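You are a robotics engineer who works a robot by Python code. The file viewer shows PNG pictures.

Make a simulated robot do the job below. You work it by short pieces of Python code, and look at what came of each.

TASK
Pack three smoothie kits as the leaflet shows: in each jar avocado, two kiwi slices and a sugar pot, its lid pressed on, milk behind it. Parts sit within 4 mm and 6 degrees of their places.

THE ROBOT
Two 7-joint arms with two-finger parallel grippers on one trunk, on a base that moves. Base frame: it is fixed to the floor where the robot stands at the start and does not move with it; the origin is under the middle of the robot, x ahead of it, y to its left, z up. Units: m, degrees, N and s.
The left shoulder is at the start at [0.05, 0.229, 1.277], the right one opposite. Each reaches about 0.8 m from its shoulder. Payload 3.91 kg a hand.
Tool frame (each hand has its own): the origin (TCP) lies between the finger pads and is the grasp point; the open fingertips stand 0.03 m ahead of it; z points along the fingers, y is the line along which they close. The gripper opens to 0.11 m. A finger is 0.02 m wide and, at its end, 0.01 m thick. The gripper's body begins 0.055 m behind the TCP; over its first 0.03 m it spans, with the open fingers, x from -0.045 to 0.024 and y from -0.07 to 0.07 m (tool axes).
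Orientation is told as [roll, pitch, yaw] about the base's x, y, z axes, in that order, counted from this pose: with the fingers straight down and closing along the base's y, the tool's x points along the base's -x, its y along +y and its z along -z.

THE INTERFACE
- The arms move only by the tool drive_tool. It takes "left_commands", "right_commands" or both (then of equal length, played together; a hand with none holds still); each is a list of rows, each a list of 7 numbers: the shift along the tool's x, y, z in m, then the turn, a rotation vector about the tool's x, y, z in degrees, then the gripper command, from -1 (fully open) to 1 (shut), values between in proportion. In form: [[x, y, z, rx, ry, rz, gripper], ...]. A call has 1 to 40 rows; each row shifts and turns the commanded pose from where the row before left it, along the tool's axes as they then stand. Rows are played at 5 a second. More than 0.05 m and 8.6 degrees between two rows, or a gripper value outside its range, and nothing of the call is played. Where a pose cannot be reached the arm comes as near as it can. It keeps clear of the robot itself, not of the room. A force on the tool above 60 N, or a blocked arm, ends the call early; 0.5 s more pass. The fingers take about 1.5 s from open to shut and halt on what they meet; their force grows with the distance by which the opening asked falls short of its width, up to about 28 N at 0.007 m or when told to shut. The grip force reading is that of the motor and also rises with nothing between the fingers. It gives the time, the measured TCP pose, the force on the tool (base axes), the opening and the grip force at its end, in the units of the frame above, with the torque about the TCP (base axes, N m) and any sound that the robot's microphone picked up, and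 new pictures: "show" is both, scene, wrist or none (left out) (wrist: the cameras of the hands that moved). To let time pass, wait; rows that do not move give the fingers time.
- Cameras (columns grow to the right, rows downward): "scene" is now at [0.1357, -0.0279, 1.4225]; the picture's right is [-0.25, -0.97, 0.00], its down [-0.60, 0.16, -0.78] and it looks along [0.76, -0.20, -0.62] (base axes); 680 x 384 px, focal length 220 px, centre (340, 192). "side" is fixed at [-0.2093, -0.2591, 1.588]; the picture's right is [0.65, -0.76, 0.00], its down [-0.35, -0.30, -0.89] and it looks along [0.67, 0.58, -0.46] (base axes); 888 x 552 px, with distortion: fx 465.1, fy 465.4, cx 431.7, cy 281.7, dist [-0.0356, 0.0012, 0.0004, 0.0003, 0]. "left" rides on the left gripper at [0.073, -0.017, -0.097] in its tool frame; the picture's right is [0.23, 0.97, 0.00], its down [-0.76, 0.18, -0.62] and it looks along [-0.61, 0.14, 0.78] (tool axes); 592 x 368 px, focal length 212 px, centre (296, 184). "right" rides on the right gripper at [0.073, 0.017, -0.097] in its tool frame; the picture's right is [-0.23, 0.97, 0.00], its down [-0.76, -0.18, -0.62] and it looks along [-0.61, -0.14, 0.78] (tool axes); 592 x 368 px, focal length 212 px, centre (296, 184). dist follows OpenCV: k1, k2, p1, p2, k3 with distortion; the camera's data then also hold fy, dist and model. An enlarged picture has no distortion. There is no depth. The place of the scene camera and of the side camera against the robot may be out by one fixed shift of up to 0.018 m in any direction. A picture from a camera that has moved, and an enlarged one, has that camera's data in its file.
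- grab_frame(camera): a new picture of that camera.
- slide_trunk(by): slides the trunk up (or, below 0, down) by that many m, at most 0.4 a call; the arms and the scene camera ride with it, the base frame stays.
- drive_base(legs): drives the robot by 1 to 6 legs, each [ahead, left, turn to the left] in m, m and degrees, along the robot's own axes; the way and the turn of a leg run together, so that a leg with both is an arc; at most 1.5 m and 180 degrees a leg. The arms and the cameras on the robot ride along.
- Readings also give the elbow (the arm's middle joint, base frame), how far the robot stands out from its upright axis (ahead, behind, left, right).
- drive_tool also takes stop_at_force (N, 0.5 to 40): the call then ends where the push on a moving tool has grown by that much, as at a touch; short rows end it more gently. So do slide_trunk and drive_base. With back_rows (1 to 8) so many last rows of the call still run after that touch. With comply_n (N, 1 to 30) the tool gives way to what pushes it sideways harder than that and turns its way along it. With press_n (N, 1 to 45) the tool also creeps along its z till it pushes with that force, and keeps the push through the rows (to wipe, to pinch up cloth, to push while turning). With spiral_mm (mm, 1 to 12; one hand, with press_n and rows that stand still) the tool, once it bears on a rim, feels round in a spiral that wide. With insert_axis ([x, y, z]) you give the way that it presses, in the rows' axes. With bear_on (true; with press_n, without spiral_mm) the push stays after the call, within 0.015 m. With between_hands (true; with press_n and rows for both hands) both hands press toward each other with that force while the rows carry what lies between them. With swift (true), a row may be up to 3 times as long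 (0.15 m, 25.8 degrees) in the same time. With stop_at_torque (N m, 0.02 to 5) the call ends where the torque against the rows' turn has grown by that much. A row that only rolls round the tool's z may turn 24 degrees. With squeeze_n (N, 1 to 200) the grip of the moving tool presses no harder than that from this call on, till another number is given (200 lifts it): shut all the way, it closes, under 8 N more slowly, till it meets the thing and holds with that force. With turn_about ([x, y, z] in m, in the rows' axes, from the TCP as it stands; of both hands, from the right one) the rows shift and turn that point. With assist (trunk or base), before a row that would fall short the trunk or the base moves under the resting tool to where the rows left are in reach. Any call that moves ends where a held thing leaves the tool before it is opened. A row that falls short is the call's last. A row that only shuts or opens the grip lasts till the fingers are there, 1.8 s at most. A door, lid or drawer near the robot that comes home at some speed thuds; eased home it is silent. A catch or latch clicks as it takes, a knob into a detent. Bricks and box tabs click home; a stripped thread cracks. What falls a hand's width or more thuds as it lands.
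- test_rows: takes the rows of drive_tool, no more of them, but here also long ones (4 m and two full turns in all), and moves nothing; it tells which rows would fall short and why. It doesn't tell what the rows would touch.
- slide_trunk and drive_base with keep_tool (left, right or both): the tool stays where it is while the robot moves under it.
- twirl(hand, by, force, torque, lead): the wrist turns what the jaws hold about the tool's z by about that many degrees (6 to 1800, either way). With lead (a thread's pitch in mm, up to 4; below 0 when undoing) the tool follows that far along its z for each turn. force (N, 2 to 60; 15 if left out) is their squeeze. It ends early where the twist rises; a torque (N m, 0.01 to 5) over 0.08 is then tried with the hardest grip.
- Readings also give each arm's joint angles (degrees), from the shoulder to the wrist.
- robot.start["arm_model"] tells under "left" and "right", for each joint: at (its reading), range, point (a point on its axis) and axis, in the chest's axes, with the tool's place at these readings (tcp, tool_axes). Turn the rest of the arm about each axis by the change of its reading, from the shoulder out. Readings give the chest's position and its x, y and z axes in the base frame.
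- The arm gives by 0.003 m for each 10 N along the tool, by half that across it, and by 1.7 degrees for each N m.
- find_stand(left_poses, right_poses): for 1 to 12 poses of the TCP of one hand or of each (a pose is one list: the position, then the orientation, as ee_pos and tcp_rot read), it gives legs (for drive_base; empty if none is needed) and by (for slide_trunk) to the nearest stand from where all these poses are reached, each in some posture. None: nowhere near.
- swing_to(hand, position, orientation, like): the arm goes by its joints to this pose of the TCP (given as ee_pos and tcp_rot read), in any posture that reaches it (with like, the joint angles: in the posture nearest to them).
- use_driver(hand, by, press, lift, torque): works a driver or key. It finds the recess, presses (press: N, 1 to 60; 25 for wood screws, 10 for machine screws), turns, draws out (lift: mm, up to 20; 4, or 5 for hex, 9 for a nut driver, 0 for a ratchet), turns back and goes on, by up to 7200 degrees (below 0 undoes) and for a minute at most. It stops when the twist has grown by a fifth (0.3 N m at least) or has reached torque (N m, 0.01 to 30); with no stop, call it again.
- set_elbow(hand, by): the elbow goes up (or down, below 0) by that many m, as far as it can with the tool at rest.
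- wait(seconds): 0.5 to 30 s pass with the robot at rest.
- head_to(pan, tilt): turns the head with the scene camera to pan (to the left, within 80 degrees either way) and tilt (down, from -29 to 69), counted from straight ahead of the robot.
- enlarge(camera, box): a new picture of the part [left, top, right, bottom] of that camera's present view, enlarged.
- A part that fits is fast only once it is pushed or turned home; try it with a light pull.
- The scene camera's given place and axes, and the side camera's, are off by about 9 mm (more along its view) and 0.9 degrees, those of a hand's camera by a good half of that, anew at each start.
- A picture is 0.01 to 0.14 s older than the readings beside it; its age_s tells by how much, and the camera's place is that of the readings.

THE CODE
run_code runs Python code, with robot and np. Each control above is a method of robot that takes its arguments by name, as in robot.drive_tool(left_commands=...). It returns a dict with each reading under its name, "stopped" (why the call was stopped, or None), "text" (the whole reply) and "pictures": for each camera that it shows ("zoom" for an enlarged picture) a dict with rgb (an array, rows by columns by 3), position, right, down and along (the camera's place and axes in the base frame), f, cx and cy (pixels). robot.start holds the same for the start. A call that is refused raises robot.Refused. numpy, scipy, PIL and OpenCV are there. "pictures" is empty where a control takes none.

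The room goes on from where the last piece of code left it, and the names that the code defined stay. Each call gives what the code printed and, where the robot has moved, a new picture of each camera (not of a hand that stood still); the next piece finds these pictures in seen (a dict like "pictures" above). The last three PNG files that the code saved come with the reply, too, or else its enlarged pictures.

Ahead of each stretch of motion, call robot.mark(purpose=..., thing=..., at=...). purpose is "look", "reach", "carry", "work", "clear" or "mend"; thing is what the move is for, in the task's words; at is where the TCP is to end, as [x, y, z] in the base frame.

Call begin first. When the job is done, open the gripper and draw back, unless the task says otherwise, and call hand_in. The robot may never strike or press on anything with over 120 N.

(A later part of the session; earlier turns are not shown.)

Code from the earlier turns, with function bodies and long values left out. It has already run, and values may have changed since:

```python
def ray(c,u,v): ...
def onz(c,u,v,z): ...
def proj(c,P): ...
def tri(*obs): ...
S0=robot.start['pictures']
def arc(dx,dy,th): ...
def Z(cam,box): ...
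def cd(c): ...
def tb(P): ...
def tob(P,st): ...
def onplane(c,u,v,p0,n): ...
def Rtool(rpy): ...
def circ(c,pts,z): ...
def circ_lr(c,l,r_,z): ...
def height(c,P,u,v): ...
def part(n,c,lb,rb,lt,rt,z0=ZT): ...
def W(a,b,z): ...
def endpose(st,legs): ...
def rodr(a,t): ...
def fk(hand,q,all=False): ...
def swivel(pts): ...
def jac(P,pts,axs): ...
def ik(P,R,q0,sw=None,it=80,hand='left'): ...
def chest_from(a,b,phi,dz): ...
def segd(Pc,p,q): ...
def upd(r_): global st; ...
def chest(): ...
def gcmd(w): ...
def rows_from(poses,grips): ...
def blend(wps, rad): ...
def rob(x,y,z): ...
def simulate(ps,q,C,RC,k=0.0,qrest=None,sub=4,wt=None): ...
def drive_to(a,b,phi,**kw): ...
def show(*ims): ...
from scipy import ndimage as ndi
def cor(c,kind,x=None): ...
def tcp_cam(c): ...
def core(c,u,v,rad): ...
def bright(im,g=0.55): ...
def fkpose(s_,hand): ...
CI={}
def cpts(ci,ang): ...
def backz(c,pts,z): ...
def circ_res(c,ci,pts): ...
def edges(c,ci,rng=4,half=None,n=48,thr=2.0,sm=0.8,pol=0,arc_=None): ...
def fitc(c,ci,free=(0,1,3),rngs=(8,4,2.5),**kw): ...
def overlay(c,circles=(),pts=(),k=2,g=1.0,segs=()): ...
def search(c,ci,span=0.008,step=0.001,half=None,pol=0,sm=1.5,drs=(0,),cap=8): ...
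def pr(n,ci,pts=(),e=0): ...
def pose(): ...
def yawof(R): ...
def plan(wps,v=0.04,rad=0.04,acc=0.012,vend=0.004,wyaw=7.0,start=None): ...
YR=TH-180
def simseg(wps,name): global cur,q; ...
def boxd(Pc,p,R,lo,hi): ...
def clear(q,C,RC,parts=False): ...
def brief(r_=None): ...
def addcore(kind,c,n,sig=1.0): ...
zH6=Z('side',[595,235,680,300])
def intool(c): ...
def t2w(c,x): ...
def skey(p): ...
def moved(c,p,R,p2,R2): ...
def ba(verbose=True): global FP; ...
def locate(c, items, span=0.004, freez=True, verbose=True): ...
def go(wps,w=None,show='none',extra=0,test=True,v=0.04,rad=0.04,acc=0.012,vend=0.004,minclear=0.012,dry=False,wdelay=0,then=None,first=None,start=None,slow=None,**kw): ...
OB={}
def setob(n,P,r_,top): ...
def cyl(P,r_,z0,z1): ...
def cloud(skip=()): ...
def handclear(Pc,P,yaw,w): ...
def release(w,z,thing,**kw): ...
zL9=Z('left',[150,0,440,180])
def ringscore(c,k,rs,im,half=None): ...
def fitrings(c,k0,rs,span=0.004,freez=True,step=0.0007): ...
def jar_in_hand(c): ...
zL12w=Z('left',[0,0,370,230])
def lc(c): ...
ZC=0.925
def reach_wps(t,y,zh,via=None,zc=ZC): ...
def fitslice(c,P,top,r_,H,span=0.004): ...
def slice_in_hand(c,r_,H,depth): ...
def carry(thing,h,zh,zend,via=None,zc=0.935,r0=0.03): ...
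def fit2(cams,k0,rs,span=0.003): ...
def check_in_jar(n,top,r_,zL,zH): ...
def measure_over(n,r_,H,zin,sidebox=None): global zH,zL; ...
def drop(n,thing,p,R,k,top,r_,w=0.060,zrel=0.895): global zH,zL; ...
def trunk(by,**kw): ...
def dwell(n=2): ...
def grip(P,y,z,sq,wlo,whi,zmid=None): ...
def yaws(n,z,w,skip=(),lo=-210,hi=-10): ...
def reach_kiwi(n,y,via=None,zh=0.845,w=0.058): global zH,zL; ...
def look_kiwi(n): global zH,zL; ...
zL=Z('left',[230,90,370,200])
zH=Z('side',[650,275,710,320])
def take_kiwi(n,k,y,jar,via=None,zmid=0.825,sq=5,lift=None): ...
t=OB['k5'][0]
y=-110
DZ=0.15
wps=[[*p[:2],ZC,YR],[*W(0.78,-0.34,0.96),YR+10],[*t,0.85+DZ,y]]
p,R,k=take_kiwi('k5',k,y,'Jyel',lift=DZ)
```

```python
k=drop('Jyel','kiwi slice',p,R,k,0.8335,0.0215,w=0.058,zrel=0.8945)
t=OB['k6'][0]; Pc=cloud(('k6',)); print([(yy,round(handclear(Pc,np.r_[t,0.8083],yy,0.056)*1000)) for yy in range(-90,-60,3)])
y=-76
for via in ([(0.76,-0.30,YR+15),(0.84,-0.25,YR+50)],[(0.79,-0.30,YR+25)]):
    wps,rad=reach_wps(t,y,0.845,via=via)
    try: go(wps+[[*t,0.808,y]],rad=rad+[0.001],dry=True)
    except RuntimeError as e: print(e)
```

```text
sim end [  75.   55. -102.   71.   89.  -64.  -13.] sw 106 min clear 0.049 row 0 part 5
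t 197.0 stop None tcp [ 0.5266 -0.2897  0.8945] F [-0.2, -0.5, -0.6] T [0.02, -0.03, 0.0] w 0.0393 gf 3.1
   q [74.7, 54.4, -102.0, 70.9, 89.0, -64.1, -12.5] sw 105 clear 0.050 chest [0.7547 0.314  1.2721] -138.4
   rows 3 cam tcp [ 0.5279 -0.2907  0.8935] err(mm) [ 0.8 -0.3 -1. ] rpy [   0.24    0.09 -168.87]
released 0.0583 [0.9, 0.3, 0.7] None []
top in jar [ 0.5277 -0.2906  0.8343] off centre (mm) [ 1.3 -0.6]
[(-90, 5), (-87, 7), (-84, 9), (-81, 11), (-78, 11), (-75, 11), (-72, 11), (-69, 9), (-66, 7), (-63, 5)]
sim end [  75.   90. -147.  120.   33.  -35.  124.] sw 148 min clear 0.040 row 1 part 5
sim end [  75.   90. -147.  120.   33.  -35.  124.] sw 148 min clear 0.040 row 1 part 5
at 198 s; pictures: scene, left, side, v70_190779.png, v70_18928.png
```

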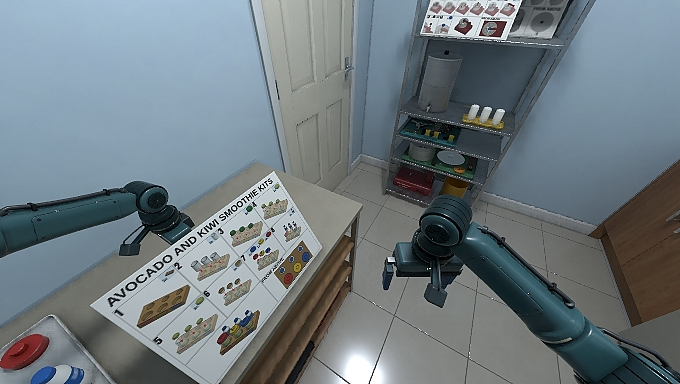

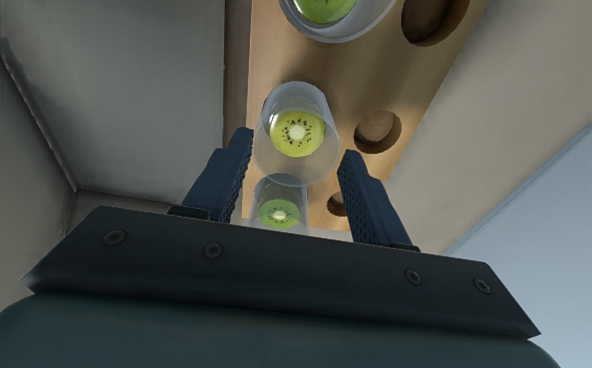

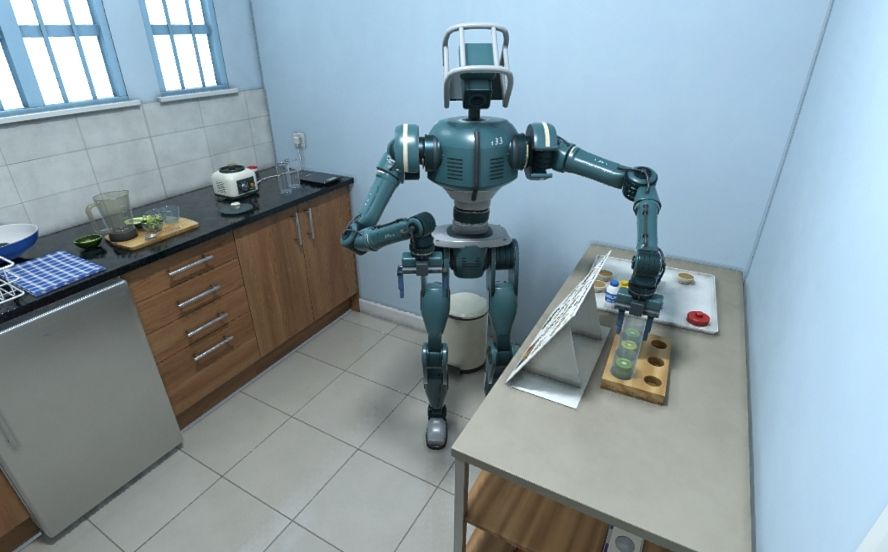

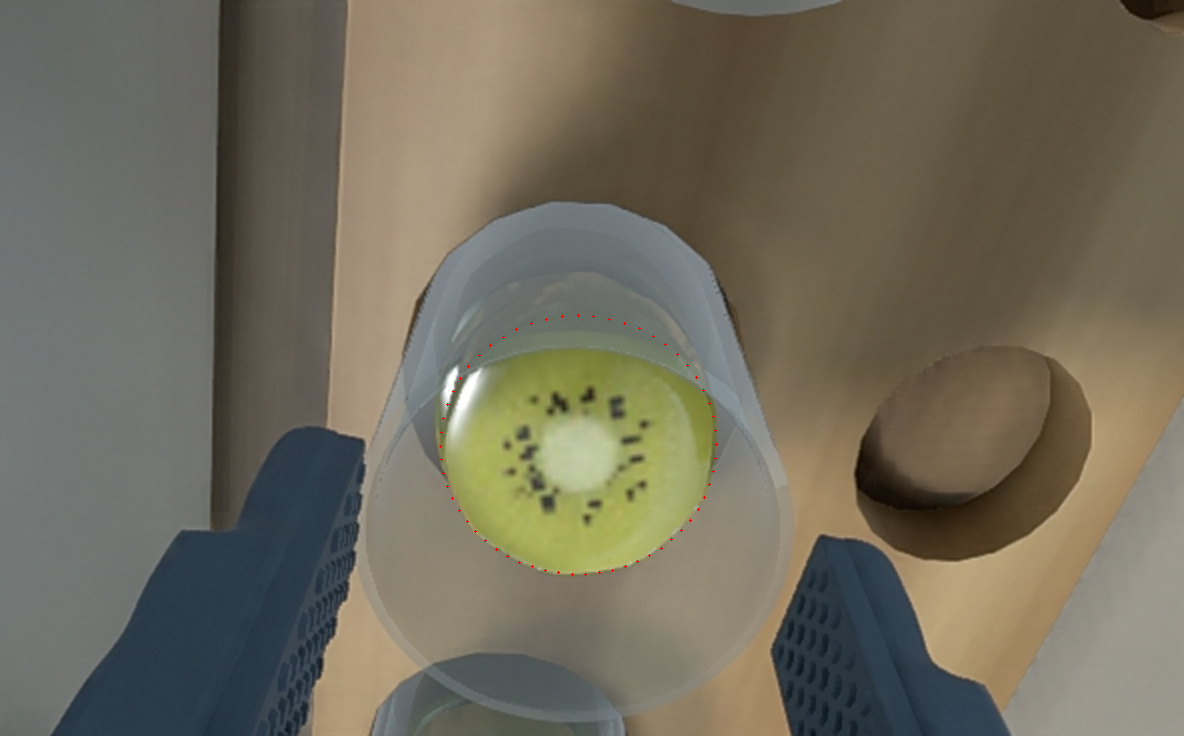

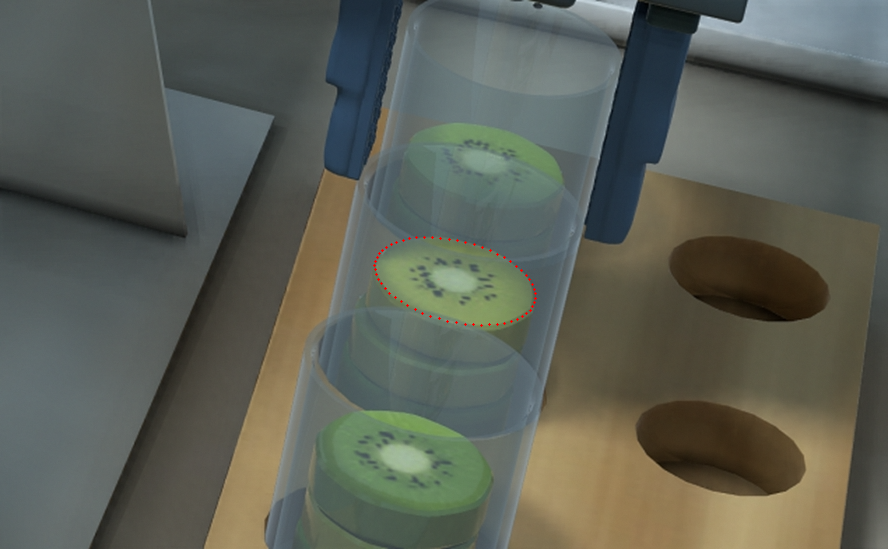

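```python
k=reach_kiwi('k6',y,via=[(0.76,-0.30,YR+15),(0.84,-0.25,YR+50)],w=0.056)
```

```text
sim end [  77.  101. -140.  127.   42.  -42.  110.] sw 136 min clear 0.040 row 1 part 5
t 202.6 stop None tcp [ 0.8385 -0.1067  0.847 ] F [0.0, -0.3, -0.4] T [-0.03, -0.01, 0.0] w 0.0558 gf 0.1
   q [62.6, 98.0, -128.9, 126.3, 39.5, -39.5, 114.6] sw 141 clear 0.074 chest [0.756  0.3135 1.2761] -138.4
   rows 23 cam tcp [ 0.8388 -0.1088  0.8475] err(mm) [ 0.9 -1.7  2.5] rpy [  0.15  -0.17 -75.93]
slice [ 0.8357 -0.1074  0.7875] shift [-2.2 -0.3  0. ]
at 203 s; pictures: scene, left, side, v71_883217.png, v71_92252.png
```

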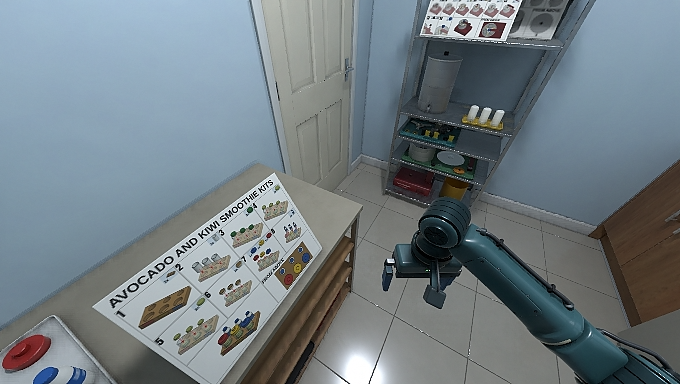

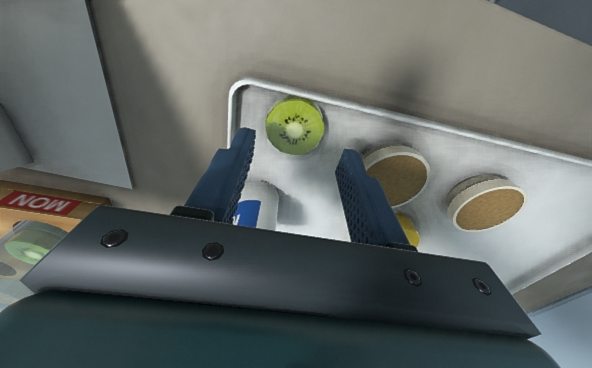

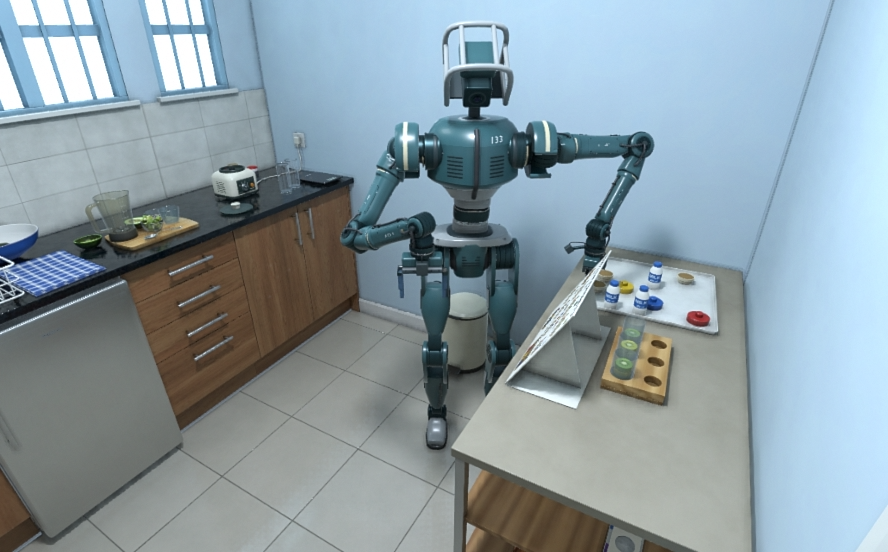

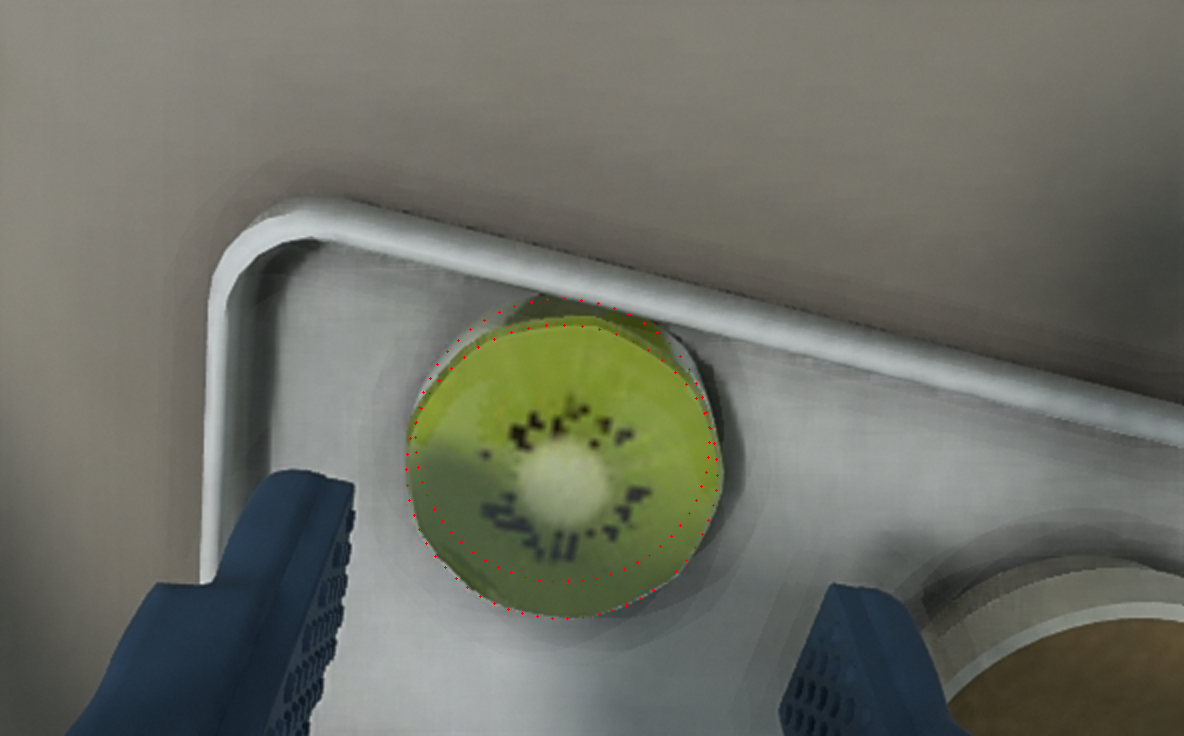

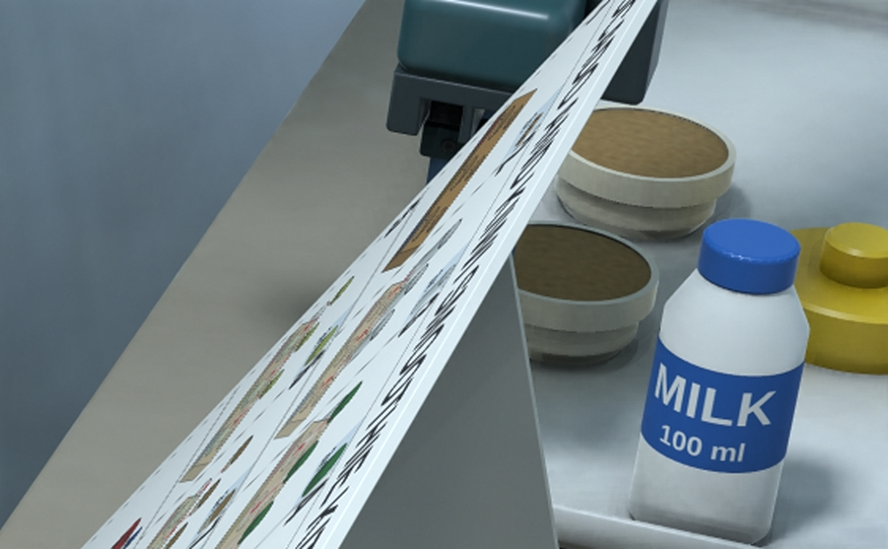

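```python
p,R,k=take_kiwi('k6',k,y,'Jred',via=[(0.84,-0.25,YR+50),(0.76,-0.30,YR+15)])
```

```text
sim end [  61.   89. -133.  120.   33.  -35.  125.] sw 148 min clear 0.071 row 2 part 5
t 205.4 stop None tcp [ 0.8351 -0.1057  0.8077] F [0.0, -0.9, 0.2] T [0.0, -0.02, -0.02] w 0.0399 gf 4.2
   q [60.1, 88.7, -132.5, 119.4, 32.7, -34.2, 125.6] sw 148 clear 0.071 chest [0.7561 0.3135 1.276 ] -138.4
   rows 6 cam tcp [ 0.835  -0.1074  0.8082] err(mm) [-0.7  0.  -0.1] rpy [ -0.08   0.15 -75.91]
held 0.0389 3.0
sim end [ 66.  71. -92.  88.  83. -65. -12.] sw 104 min clear 0.038 row 19 part 5
t 210.6 stop None tcp [ 0.6172 -0.2845  0.9056] F [0.0, 0.3, -0.4] T [0.0, 0.0, 0.01] w 0.0389 gf 3.0
   q [58.2, 71.0, -83.0, 87.8, 80.2, -66.4, -12.1] sw 101 clear 0.036 chest [0.7554 0.3138 1.2786] -138.4
   rows 22 cam tcp [ 0.6175 -0.2853  0.9044] err(mm) [-0.8  2.2 -1.6] rpy [  -0.01   -0.18 -168.86]
   seen [-0.1  0.6  0. ] 48 0.14
   tcp [ 0.6176 -0.2859  0.9045] shift [ 0.1 -0.6  0.1]
held top [ 0.6174 -0.285   0.8838] in hand [ -0.2   0.9 -20.7] from jar [-0.9  2.5]
at 211 s; pictures: scene, left, side, v74_53867.png, v74_517554.png
```

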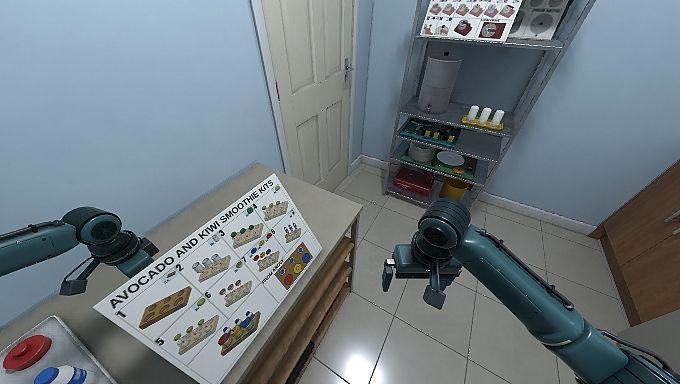

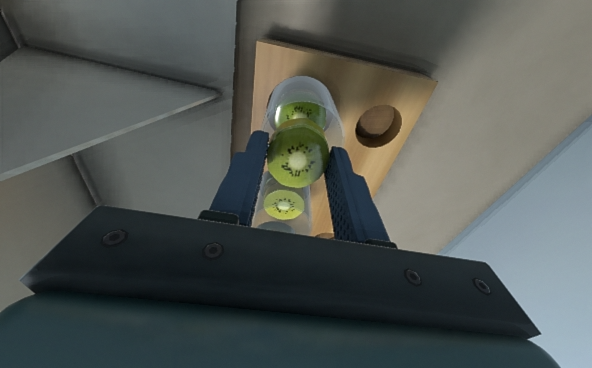

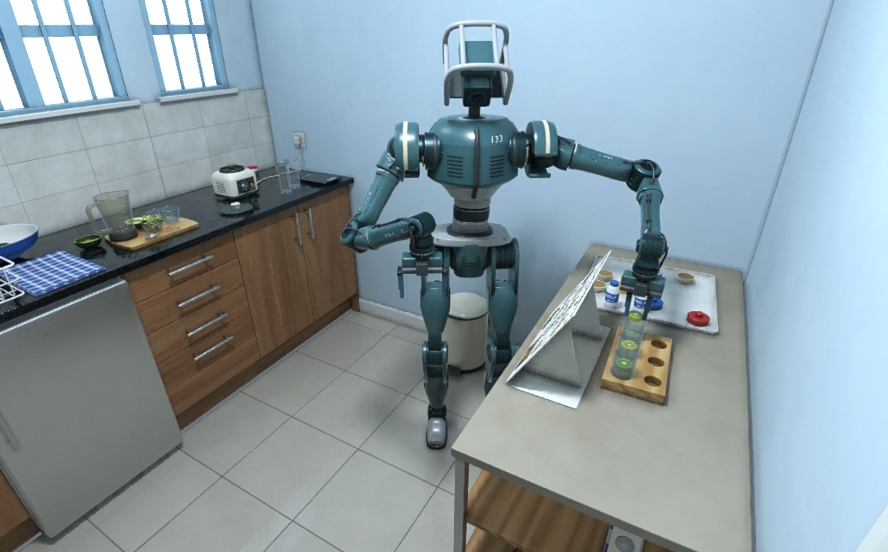

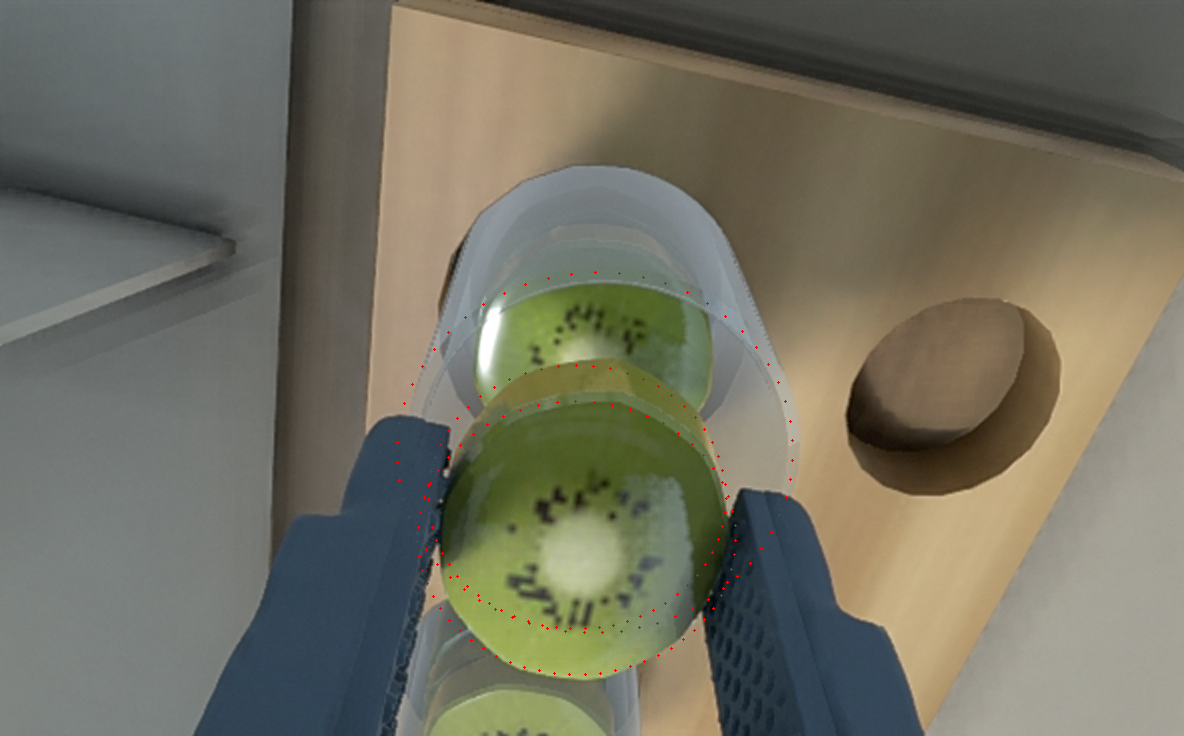

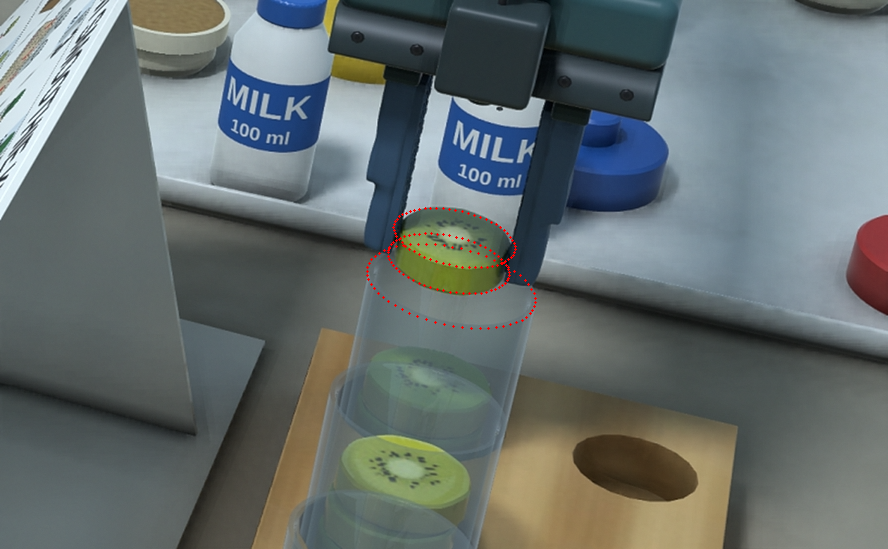

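```python
k=k-W(0,0.0005,0)+W(0,0,0)
k=drop('Jred','kiwi slice',p,R,k,0.8335,0.0215,w=0.058,zrel=0.8945)
zP=Z('side',[664,264,708,292]); cP=cor(zP,'side')
c=lc(zL9)
k1,pts,e=fitc(c,search(c,[*OB['p3'][0],0.7975,0.025],0.005,0.001,pol=1),rngs=(4,2),pol=1); pr('sugar edge',k1,pts,e)
k2,pts2,e=fitc(c,[k1[0],k1[1],k1[2],k1[3]+0.0022],rngs=(2.5,2),pol=-1,half='far'); pr('rim outer',k2,pts2,e)
k3,pts3,e=fitc(cP,[k1[0],k1[1],k1[2],k1[3]],rngs=(8,4,2),free=(0,1,3),pol=1); pr('sugar edge side',k3,pts3,e)
print(tri((c,*proj(c,k1[:3])),(cP,*proj(cP,k3[:3]))))
show(overlay(c,[k1,[k1[0],k1[1],k1[2],k2[3]]]),overlay(cP,[k3,[k3[0],k3[1],k3[2],0.0272],[k3[0],k3[1],0.7757,0.021]],k=1))
```

```text
sim end [ 57.  70. -83.  86.  80. -65. -13.] sw 101 min clear 0.036 row 2 part 7
t 211.6 stop None tcp [ 0.618  -0.2874  0.8956] F [0.6, 0.1, -0.7] T [-0.02, 0.01, -0.01] w 0.0389 gf 3.1
   q [57.4, 70.0, -83.2, 85.9, 80.4, -65.7, -13.0] sw 101 clear 0.035 chest [0.7555 0.3137 1.2786] -138.4
   rows 4 cam tcp [ 0.6177 -0.2877  0.8956] err(mm) [-0.7  0.2  1.1] rpy [  -0.19    0.15 -168.9 ]
released 0.058 [0.3, 0.1, 0.5] None []
top in jar [ 0.619  -0.2873  0.8343] off centre (mm) [0.7 0.2]
sugar edge [ 1.1471 -0.4055  0.7975] r 0.0248 16 0.47
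rim outer [ 1.1468 -0.4056  0.7975] r 0.0278 12 0.67
sugar edge side [ 1.1537 -0.4038  0.7975] r 0.0275 48 0.11
(array([1.5722184 , 0.04366047, 0.80121108]), [0.0, 0.0])
at 213 s; pictures: scene, left, side, v76_603572.png, v76_750827.png, v76_339752.png
```

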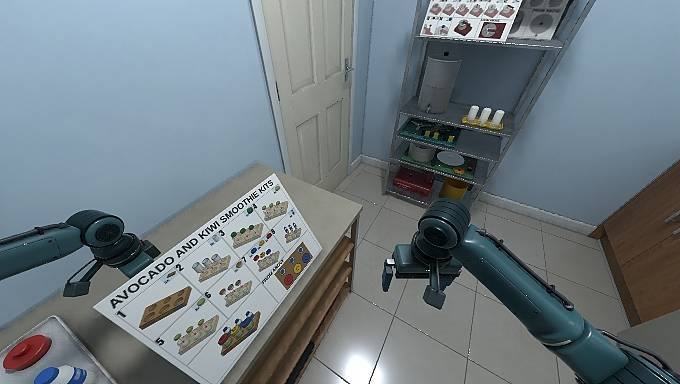

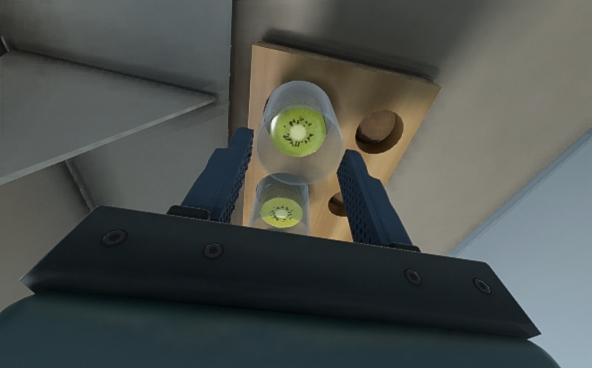

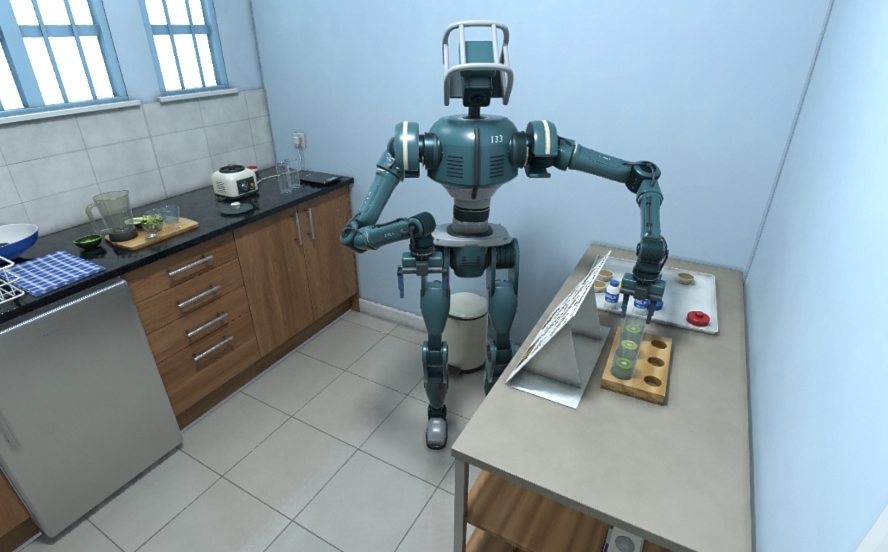

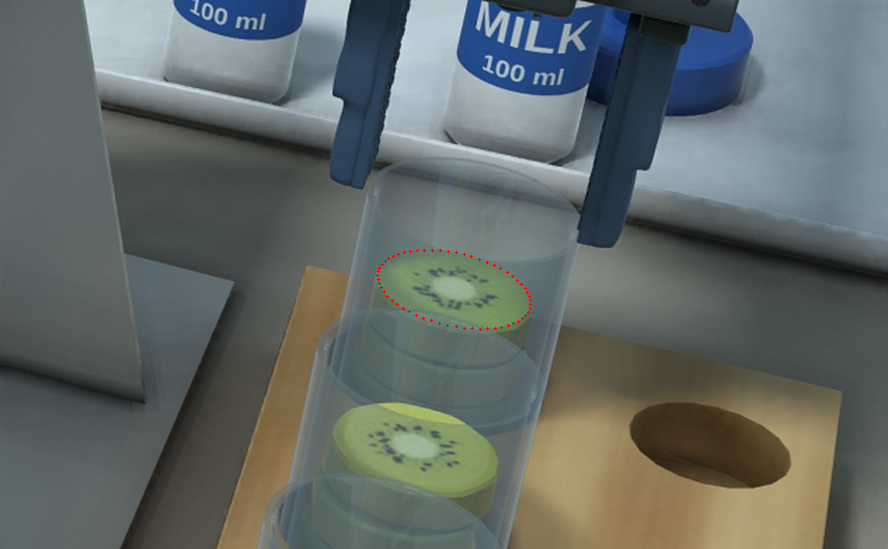

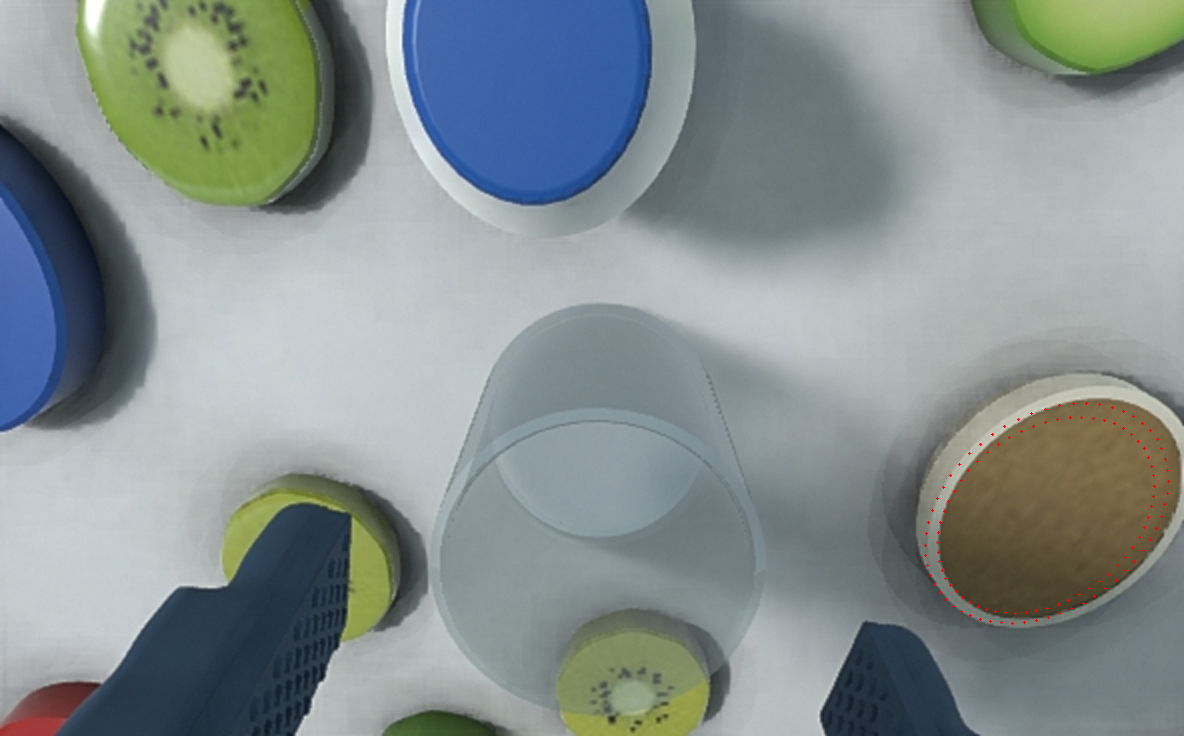

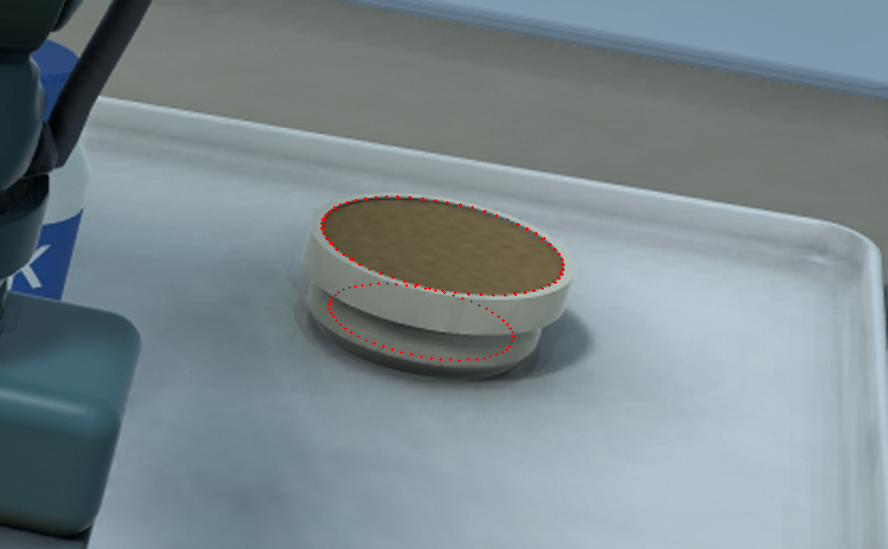

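```python
c=lc(zL9)
k1,pts,e=fitc(c,search(c,[*OB['p3'][0],0.7985,0.0272],0.005,0.001,pol=1),rngs=(4,2),pol=1); pr('sugar edge',k1,pts,e)
P=fit2([c,cP],k1,[(0.0272,0,None),(0.030,0,None)]); print('p3',tb(P)); P3=P
for nm,cc in (('hand',c),('side',cP)):
    a,pts,e=fitc(cc,[*P,0.0272],free=(3,),rngs=(3,2),pol=1); b,pts2,e2=fitc(cc,[*P,0.030],free=(3,),rngs=(3,2),pol=-1,half='far'); print(nm,a[3],b[3])
g=ndi.gaussian_filter(cP['rgb'].astype(float).mean(2),1); toc=np.arctan2(cP['position'][1]-P[1],cP['position'][0]-P[0]); ang=toc+np.linspace(-0.6,0.6,21)
for r_ in (0.030,0.026):
    print(r_,[(round(z,4),int(ndi.map_coordinates(g,proj(cP,cpts([P[0],P[1],z,r_],ang)).T[::-1]-0.5,order=1).mean())) for z in np.arange(0.800,0.772,-0.001)])
c=lc(zL12w); P2=fit2([c,cor(zH6,'side')],[*OB['p2'][0],0.7985],[(0.0272,0,None),(0.030,0,None)]); print('p2',tb(P2))
P1=fit2([c,cor(zH6,'side')],[*OB['p1'][0],0.7985],[(0.0272,0,None),(0.030,0,None)]); print('p1',tb(P1))
setob('p1',P1,0.030,0.7985); setob('p2',P2,0.030,0.7985); setob('p3',P3,0.030,0.7985)
for n in ('p1','p2','p3'): yaws(n,0.821,0.074)
show(overlay(cP,[[*P,0.030],[P[0],P[1],P[2]-0.009,0.030],[P[0],P[1],0.7757,0.022]],k=1),overlay(c,[[*P1,0.03],[*P2,0.03]]))
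```

```text
sugar edge [ 1.1497 -0.4043  0.7985] r 0.0276 42 0.05
p3 [ 1.1487 -0.4037  0.7997]
hand 0.02734727926336781 0.030026859165411576
side 0.02744877901047861 0.029978708974311517
0.03 [(np.float64(0.8), 156), (np.float64(0.799), 128), (np.float64(0.798), 127), (np.float64(0.797), 127), (np.float64(0.796), 126), (np.float64(0.795), 125), (np.float64(0.794), 124), (np.float64(0.793), 124), (np.float64(0.792), 123), (np.float64(0.791), 122), (np.float64(0.79), 107), (np.float64(0.789), 62), (np.float64(0.788), 68), (np.float64(0.787), 76), (np.float64(0.786), 86), (np.float64(0.785), 96), (np.float64(0.784), 103), (np.float64(0.783), 104), (np.float64(0.782), 105), (np.float64(0.781), 96), (np.float64(0.78), 60), (np.float64(0.779), 48), (np.float64(0.778), 45), (np.float64(0.777), 58), (np.float64(0.776), 77), (np.float64(0.775), 91), (np.float64(0.774), 109), (np.float64(0.773), 122), (np.float64(0.772), 130)]
0.026 [(np.float64(0.8), 83), (np.float64(0.799), 126), (np.float64(0.798), 152), (np.float64(0.797), 128), (np.float64(0.796), 127), (np.float64(0.795), 127), (np.float64(0.794), 126), (np.float64(0.793), 125), (np.float64(0.792), 125), (np.float64(0.791), 124), (np.float64(0.79), 123), (np.float64(0.789), 123), (np.float64(0.788), 102), (np.float64(0.787), 61), (np.float64(0.786), 67), (np.float64(0.785), 76), (np.float64(0.784), 87), (np.float64(0.783), 97), (np.float64(0.782), 104), (np.float64(0.781), 105), (np.float64(0.78), 105), (np.float64(0.779), 96), (np.float64(0.778), 58), (np.float64(0.777), 47), (np.float64(0.776), 43), (np.float64(0.775), 59), (np.float64(0.774), 76), (np.float64(0.773), 92), (np.float64(0.772), 109)]
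p2 [ 0.9275 -0.1248  0.7988]
p1 [ 1.0305 -0.1294  0.7989]
p1 [ 1.0305 -0.1294] -210:13 -200:9 -190:7 -180:6 -170:7 -160:6 -150:6 -140:7 -130:10 -120:14 -110:19 -100:25 -90:24 -80:25 -70:24 -60:22 -50:17 -40:14 -30:13 -20:9 -10:7
p2 [ 0.9275 -0.1248] -210:5 -200:4 -190:4 -180:4 -170:4 -160:4 -150:4 -140:4 -130:4 -120:6 -110:11 -100:17 -90:24 -80:25 -70:24 -60:22 -50:15 -40:9 -30:5 -20:4 -10:4
p3 [ 1.1487 -0.4037] -210:44 -200:49 -190:47 -180:46 -170:46 -160:46 -150:46 -140:47 -130:49 -120:43 -110:39 -100:37 -90:36 -80:36 -70:36 -60:36 -50:37 -40:40 -30:44 -20:49 -10:47
at 213 s; pictures: v76_339561.png, v76_239831.png
```

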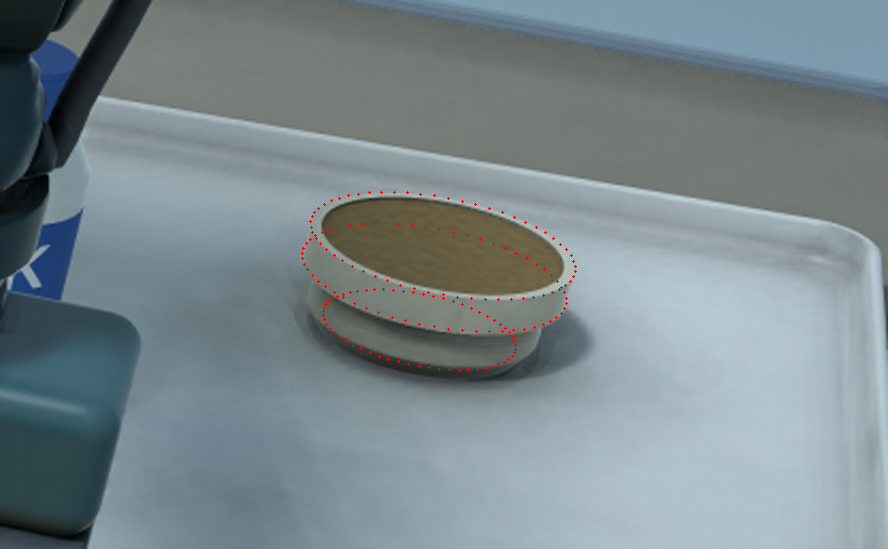

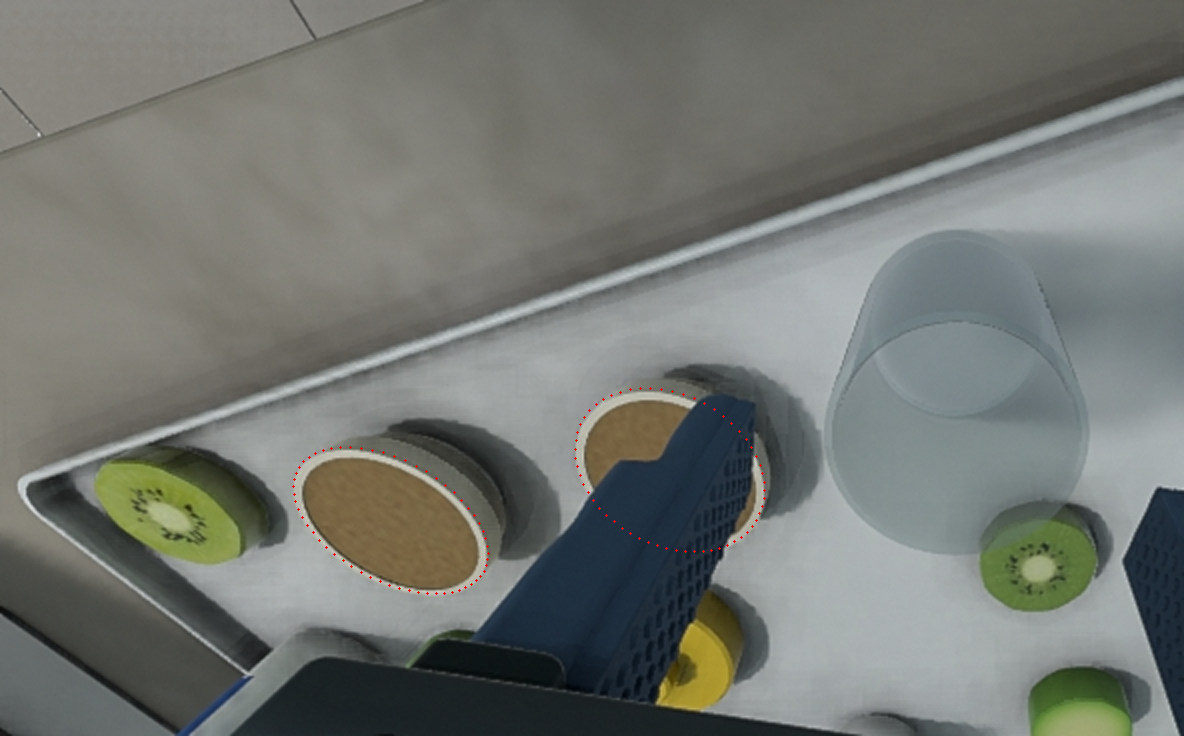

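```python
PR=[(0.0274,0,None),(0.030,0,None)]; PT=0.7995
def look_pot(n):
    global zL,zH
    t=OB[n][0]; zL=Z('left',[180,40,420,190]); cc=cor(zL,'left'); k=fitrings(cc,[*t,PT],PR,freez=False); k3=fitrings(cc,k,PR,span=0.0007)
    print('pot',tb(k),'shift',((tb(k)-tb([*t,PT]))*1000).round(1),'free z',tb(k3))
    show(overlay(cc,[[*k,0.03],[*k,0.0274]])); return k
def reach_pot(n,y,via,w=0.076):
    t=OB[n][0]; wps,rad=reach_wps(t,y,0.855,via=via,zc=0.928)
    robot.mark(purpose='reach',thing='sugar pot',at=[*map(float,t),0.8205])
    go(wps,rad=rad,w=w,wdelay=3); return look_pot(n)
y=-90; k=reach_pot('p2',y,[(0.77,-0.295,YR+15),(0.87,-0.22,YR+50)])
```

```text
sim end [  60.  112. -132.  121.   46.  -28.   81.] sw 152 min clear 0.038 row 1 part 5
t 216.7 stop None tcp [ 0.9284 -0.1246  0.8556] F [0.0, 0.0, 0.2] T [0.02, 0.03, 0.0] w 0.076 gf 0.0
   q [60.1, 111.5, -132.6, 121.5, 44.0, -27.6, 82.9] sw 153 clear 0.161 chest [0.7554 0.3137 1.2788] -138.4
   rows 19 cam tcp [ 0.929  -0.1245  0.8536] err(mm) [ 1.5  0.3 -1.4] rpy [  0.13  -0.37 -89.88]
pot [ 0.9256 -0.1239  0.7995] shift [-1.9  0.9  0. ] free z [ 0.9256 -0.1241  0.7991]
at 217 s; pictures: scene, left, side, v77_780511.png
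```

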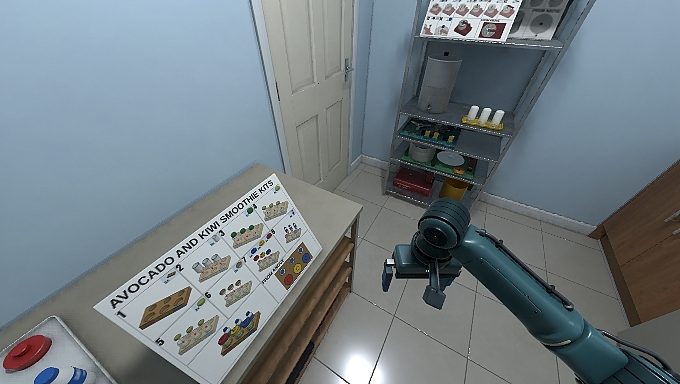

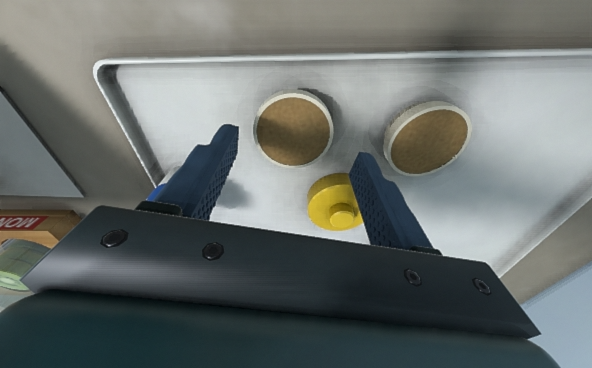

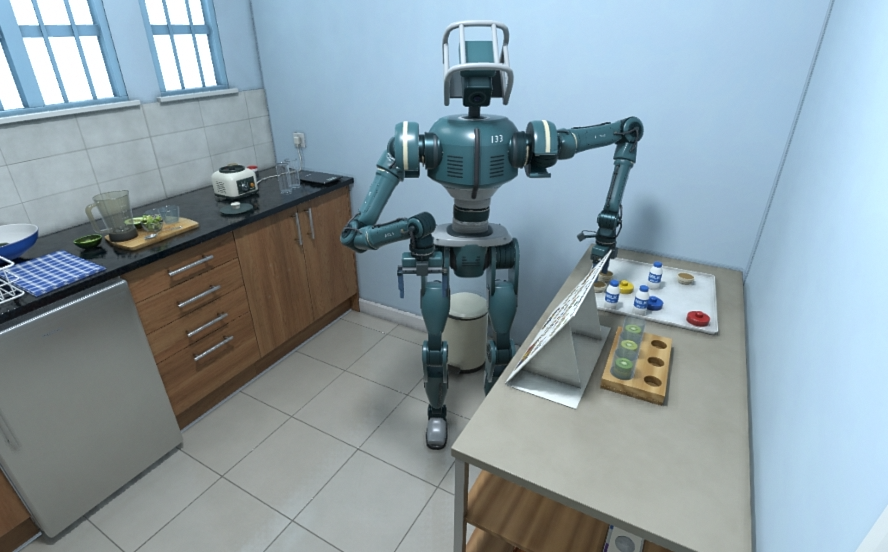

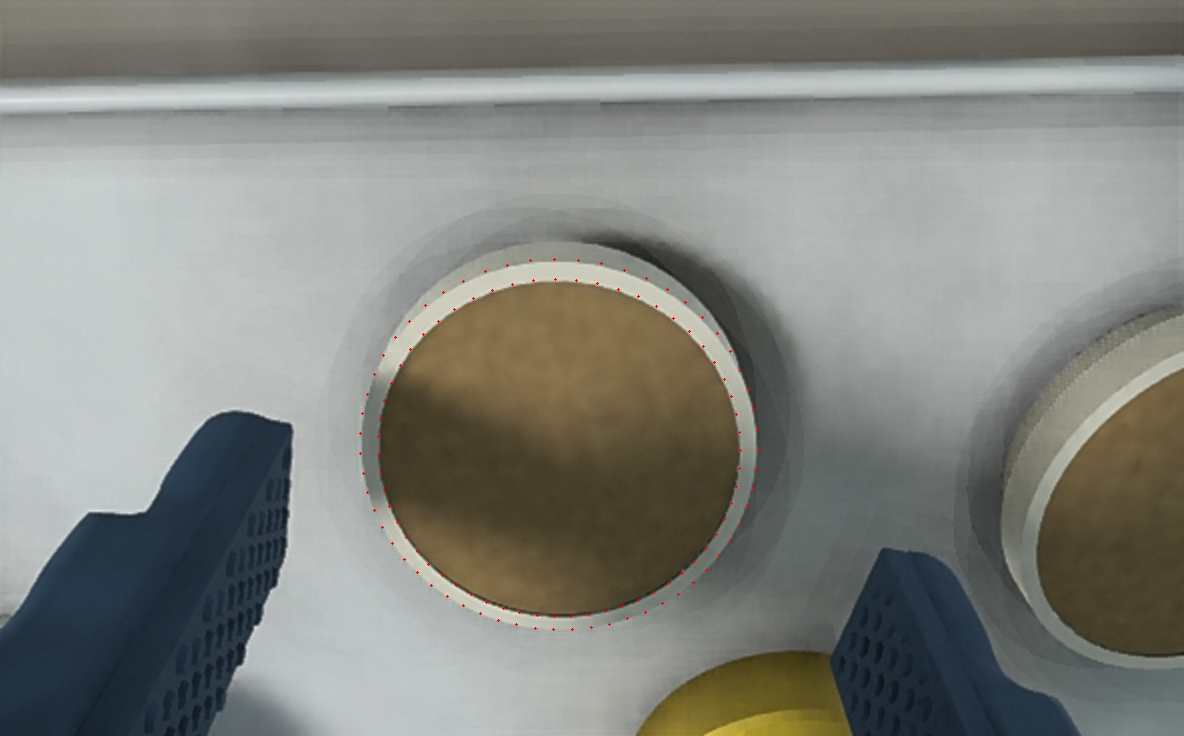

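```python
def over_pot(n):
    global zL,zH
    u,v=proj(cor(S0['side'],'side'),[*CI[n][:2],0.865]); zL=Z('left',[190,40,410,210]); zH=Z('side',[int(u-37),int(v-30),int(u+37),int(v+22)])
    p,R=locate(zL,[(CI['M'+n[1:]],dict(pol=1))])
    cl=moved(cor(zL,'left'),*tcp_cam(zL),p,R); cs=cor(zH,'side')
    k=fit2([cl,cs],p+[0,0,-0.021],PR,0.003); print('pot top',tb(k),'in hand',((tb(k)-tb(p))*1000).round(1),'from hole',((tb(k)-tb(CI[n][:3]))*1000).round(1)[:2])
    j=fit2([cl,cs],[*CI[n][:2],0.8625],[(0.030,0,'near'),(0.0282,0,'near')],0.0015); print('jar rim',tb(j),'from hole',((tb(j)-tb(CI[n][:3]))*1000).round(1)[:2])
    cs_=[[*k,0.030],[*j,0.03]]
    show(overlay(cl,cs_,g=0.8),overlay(cs,cs_,k=1)); return p,R,k,j
def take_pot(n,k,y,jar,via=None,lift=None):
    grip(k,y,0.8202,12,0.056,0.062,zmid=0.838); del OB[n]; h=CI[jar]
    if lift is None: carry('sugar pot',h,0.916,0.8935,via=via,zc=0.945,r0=0.025)
    else:
        robot.mark(purpose='carry',thing='sugar pot',at=[float(h[0]),float(h[1]),0.8935]); trunk(lift)
        go([[*W(0.80,-0.335,0.96),YR+10],[*h[:2],0.945,YR],[*h[:2],0.916,YR]],rad=[0.1,0.026])
    return over_pot(jar)
p,R,k,j=take_pot('p2',k,y,'Jblu',via=[(0.87,-0.22,YR+50),(0.77,-0.30,YR+12)])
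```

```text
sim end [  67.  104. -143.  116.   37.  -25.   93.] sw 158 min clear 0.158 row 1 part 5
t 219.1 stop None tcp [ 0.9247 -0.1239  0.8212] F [-0.3, -0.5, -0.6] T [0.0, 0.02, -0.01] w 0.0589 gf 10.1
   q [55.4, 102.6, -133.2, 116.7, 35.0, -23.1, 96.7] sw 161 clear 0.159 chest [0.7568 0.314  1.2742] -138.4
   rows 6 cam tcp [ 0.9261 -0.1238  0.8203] err(mm) [0.5 0.1 0.1] rpy [  0.13   0.27 -90.26]
held 0.0589 10.4
sim end [ 62.  35. -63.  47.  67. -82. -21.] sw 72 min clear 0.042 row 22 part 5
t 224.9 stop None tcp [ 0.433  -0.2932  0.9196] F [-0.6, 0.1, -1.3] T [0.02, -0.01, -0.03] w 0.0589 gf 11.0
   q [59.6, 33.6, -56.7, 47.0, 61.8, -83.2, -22.5] sw 66 clear 0.044 chest [0.7556 0.3141 1.2774] -138.4
   rows 25 cam tcp [ 0.4336 -0.294   0.9193] err(mm) [-0.8 -1.5  3.3] rpy [   0.04   -0.34 -168.66]
   seen [-0.2  0.3  0. ] 48 0.17
   tcp [ 0.4337 -0.2945  0.9189] shift [ 0.1 -0.5 -0.4]
pot top [ 0.4329 -0.2943  0.8973] in hand [ -0.8   0.2 -21.6] from hole [-1.5 -1.8]
jar rim [ 0.4349 -0.2919  0.8626] from hole [0.5 0.6]
at 225 s; pictures: scene, left, side, v80_315741.png, v80_877501.png
```

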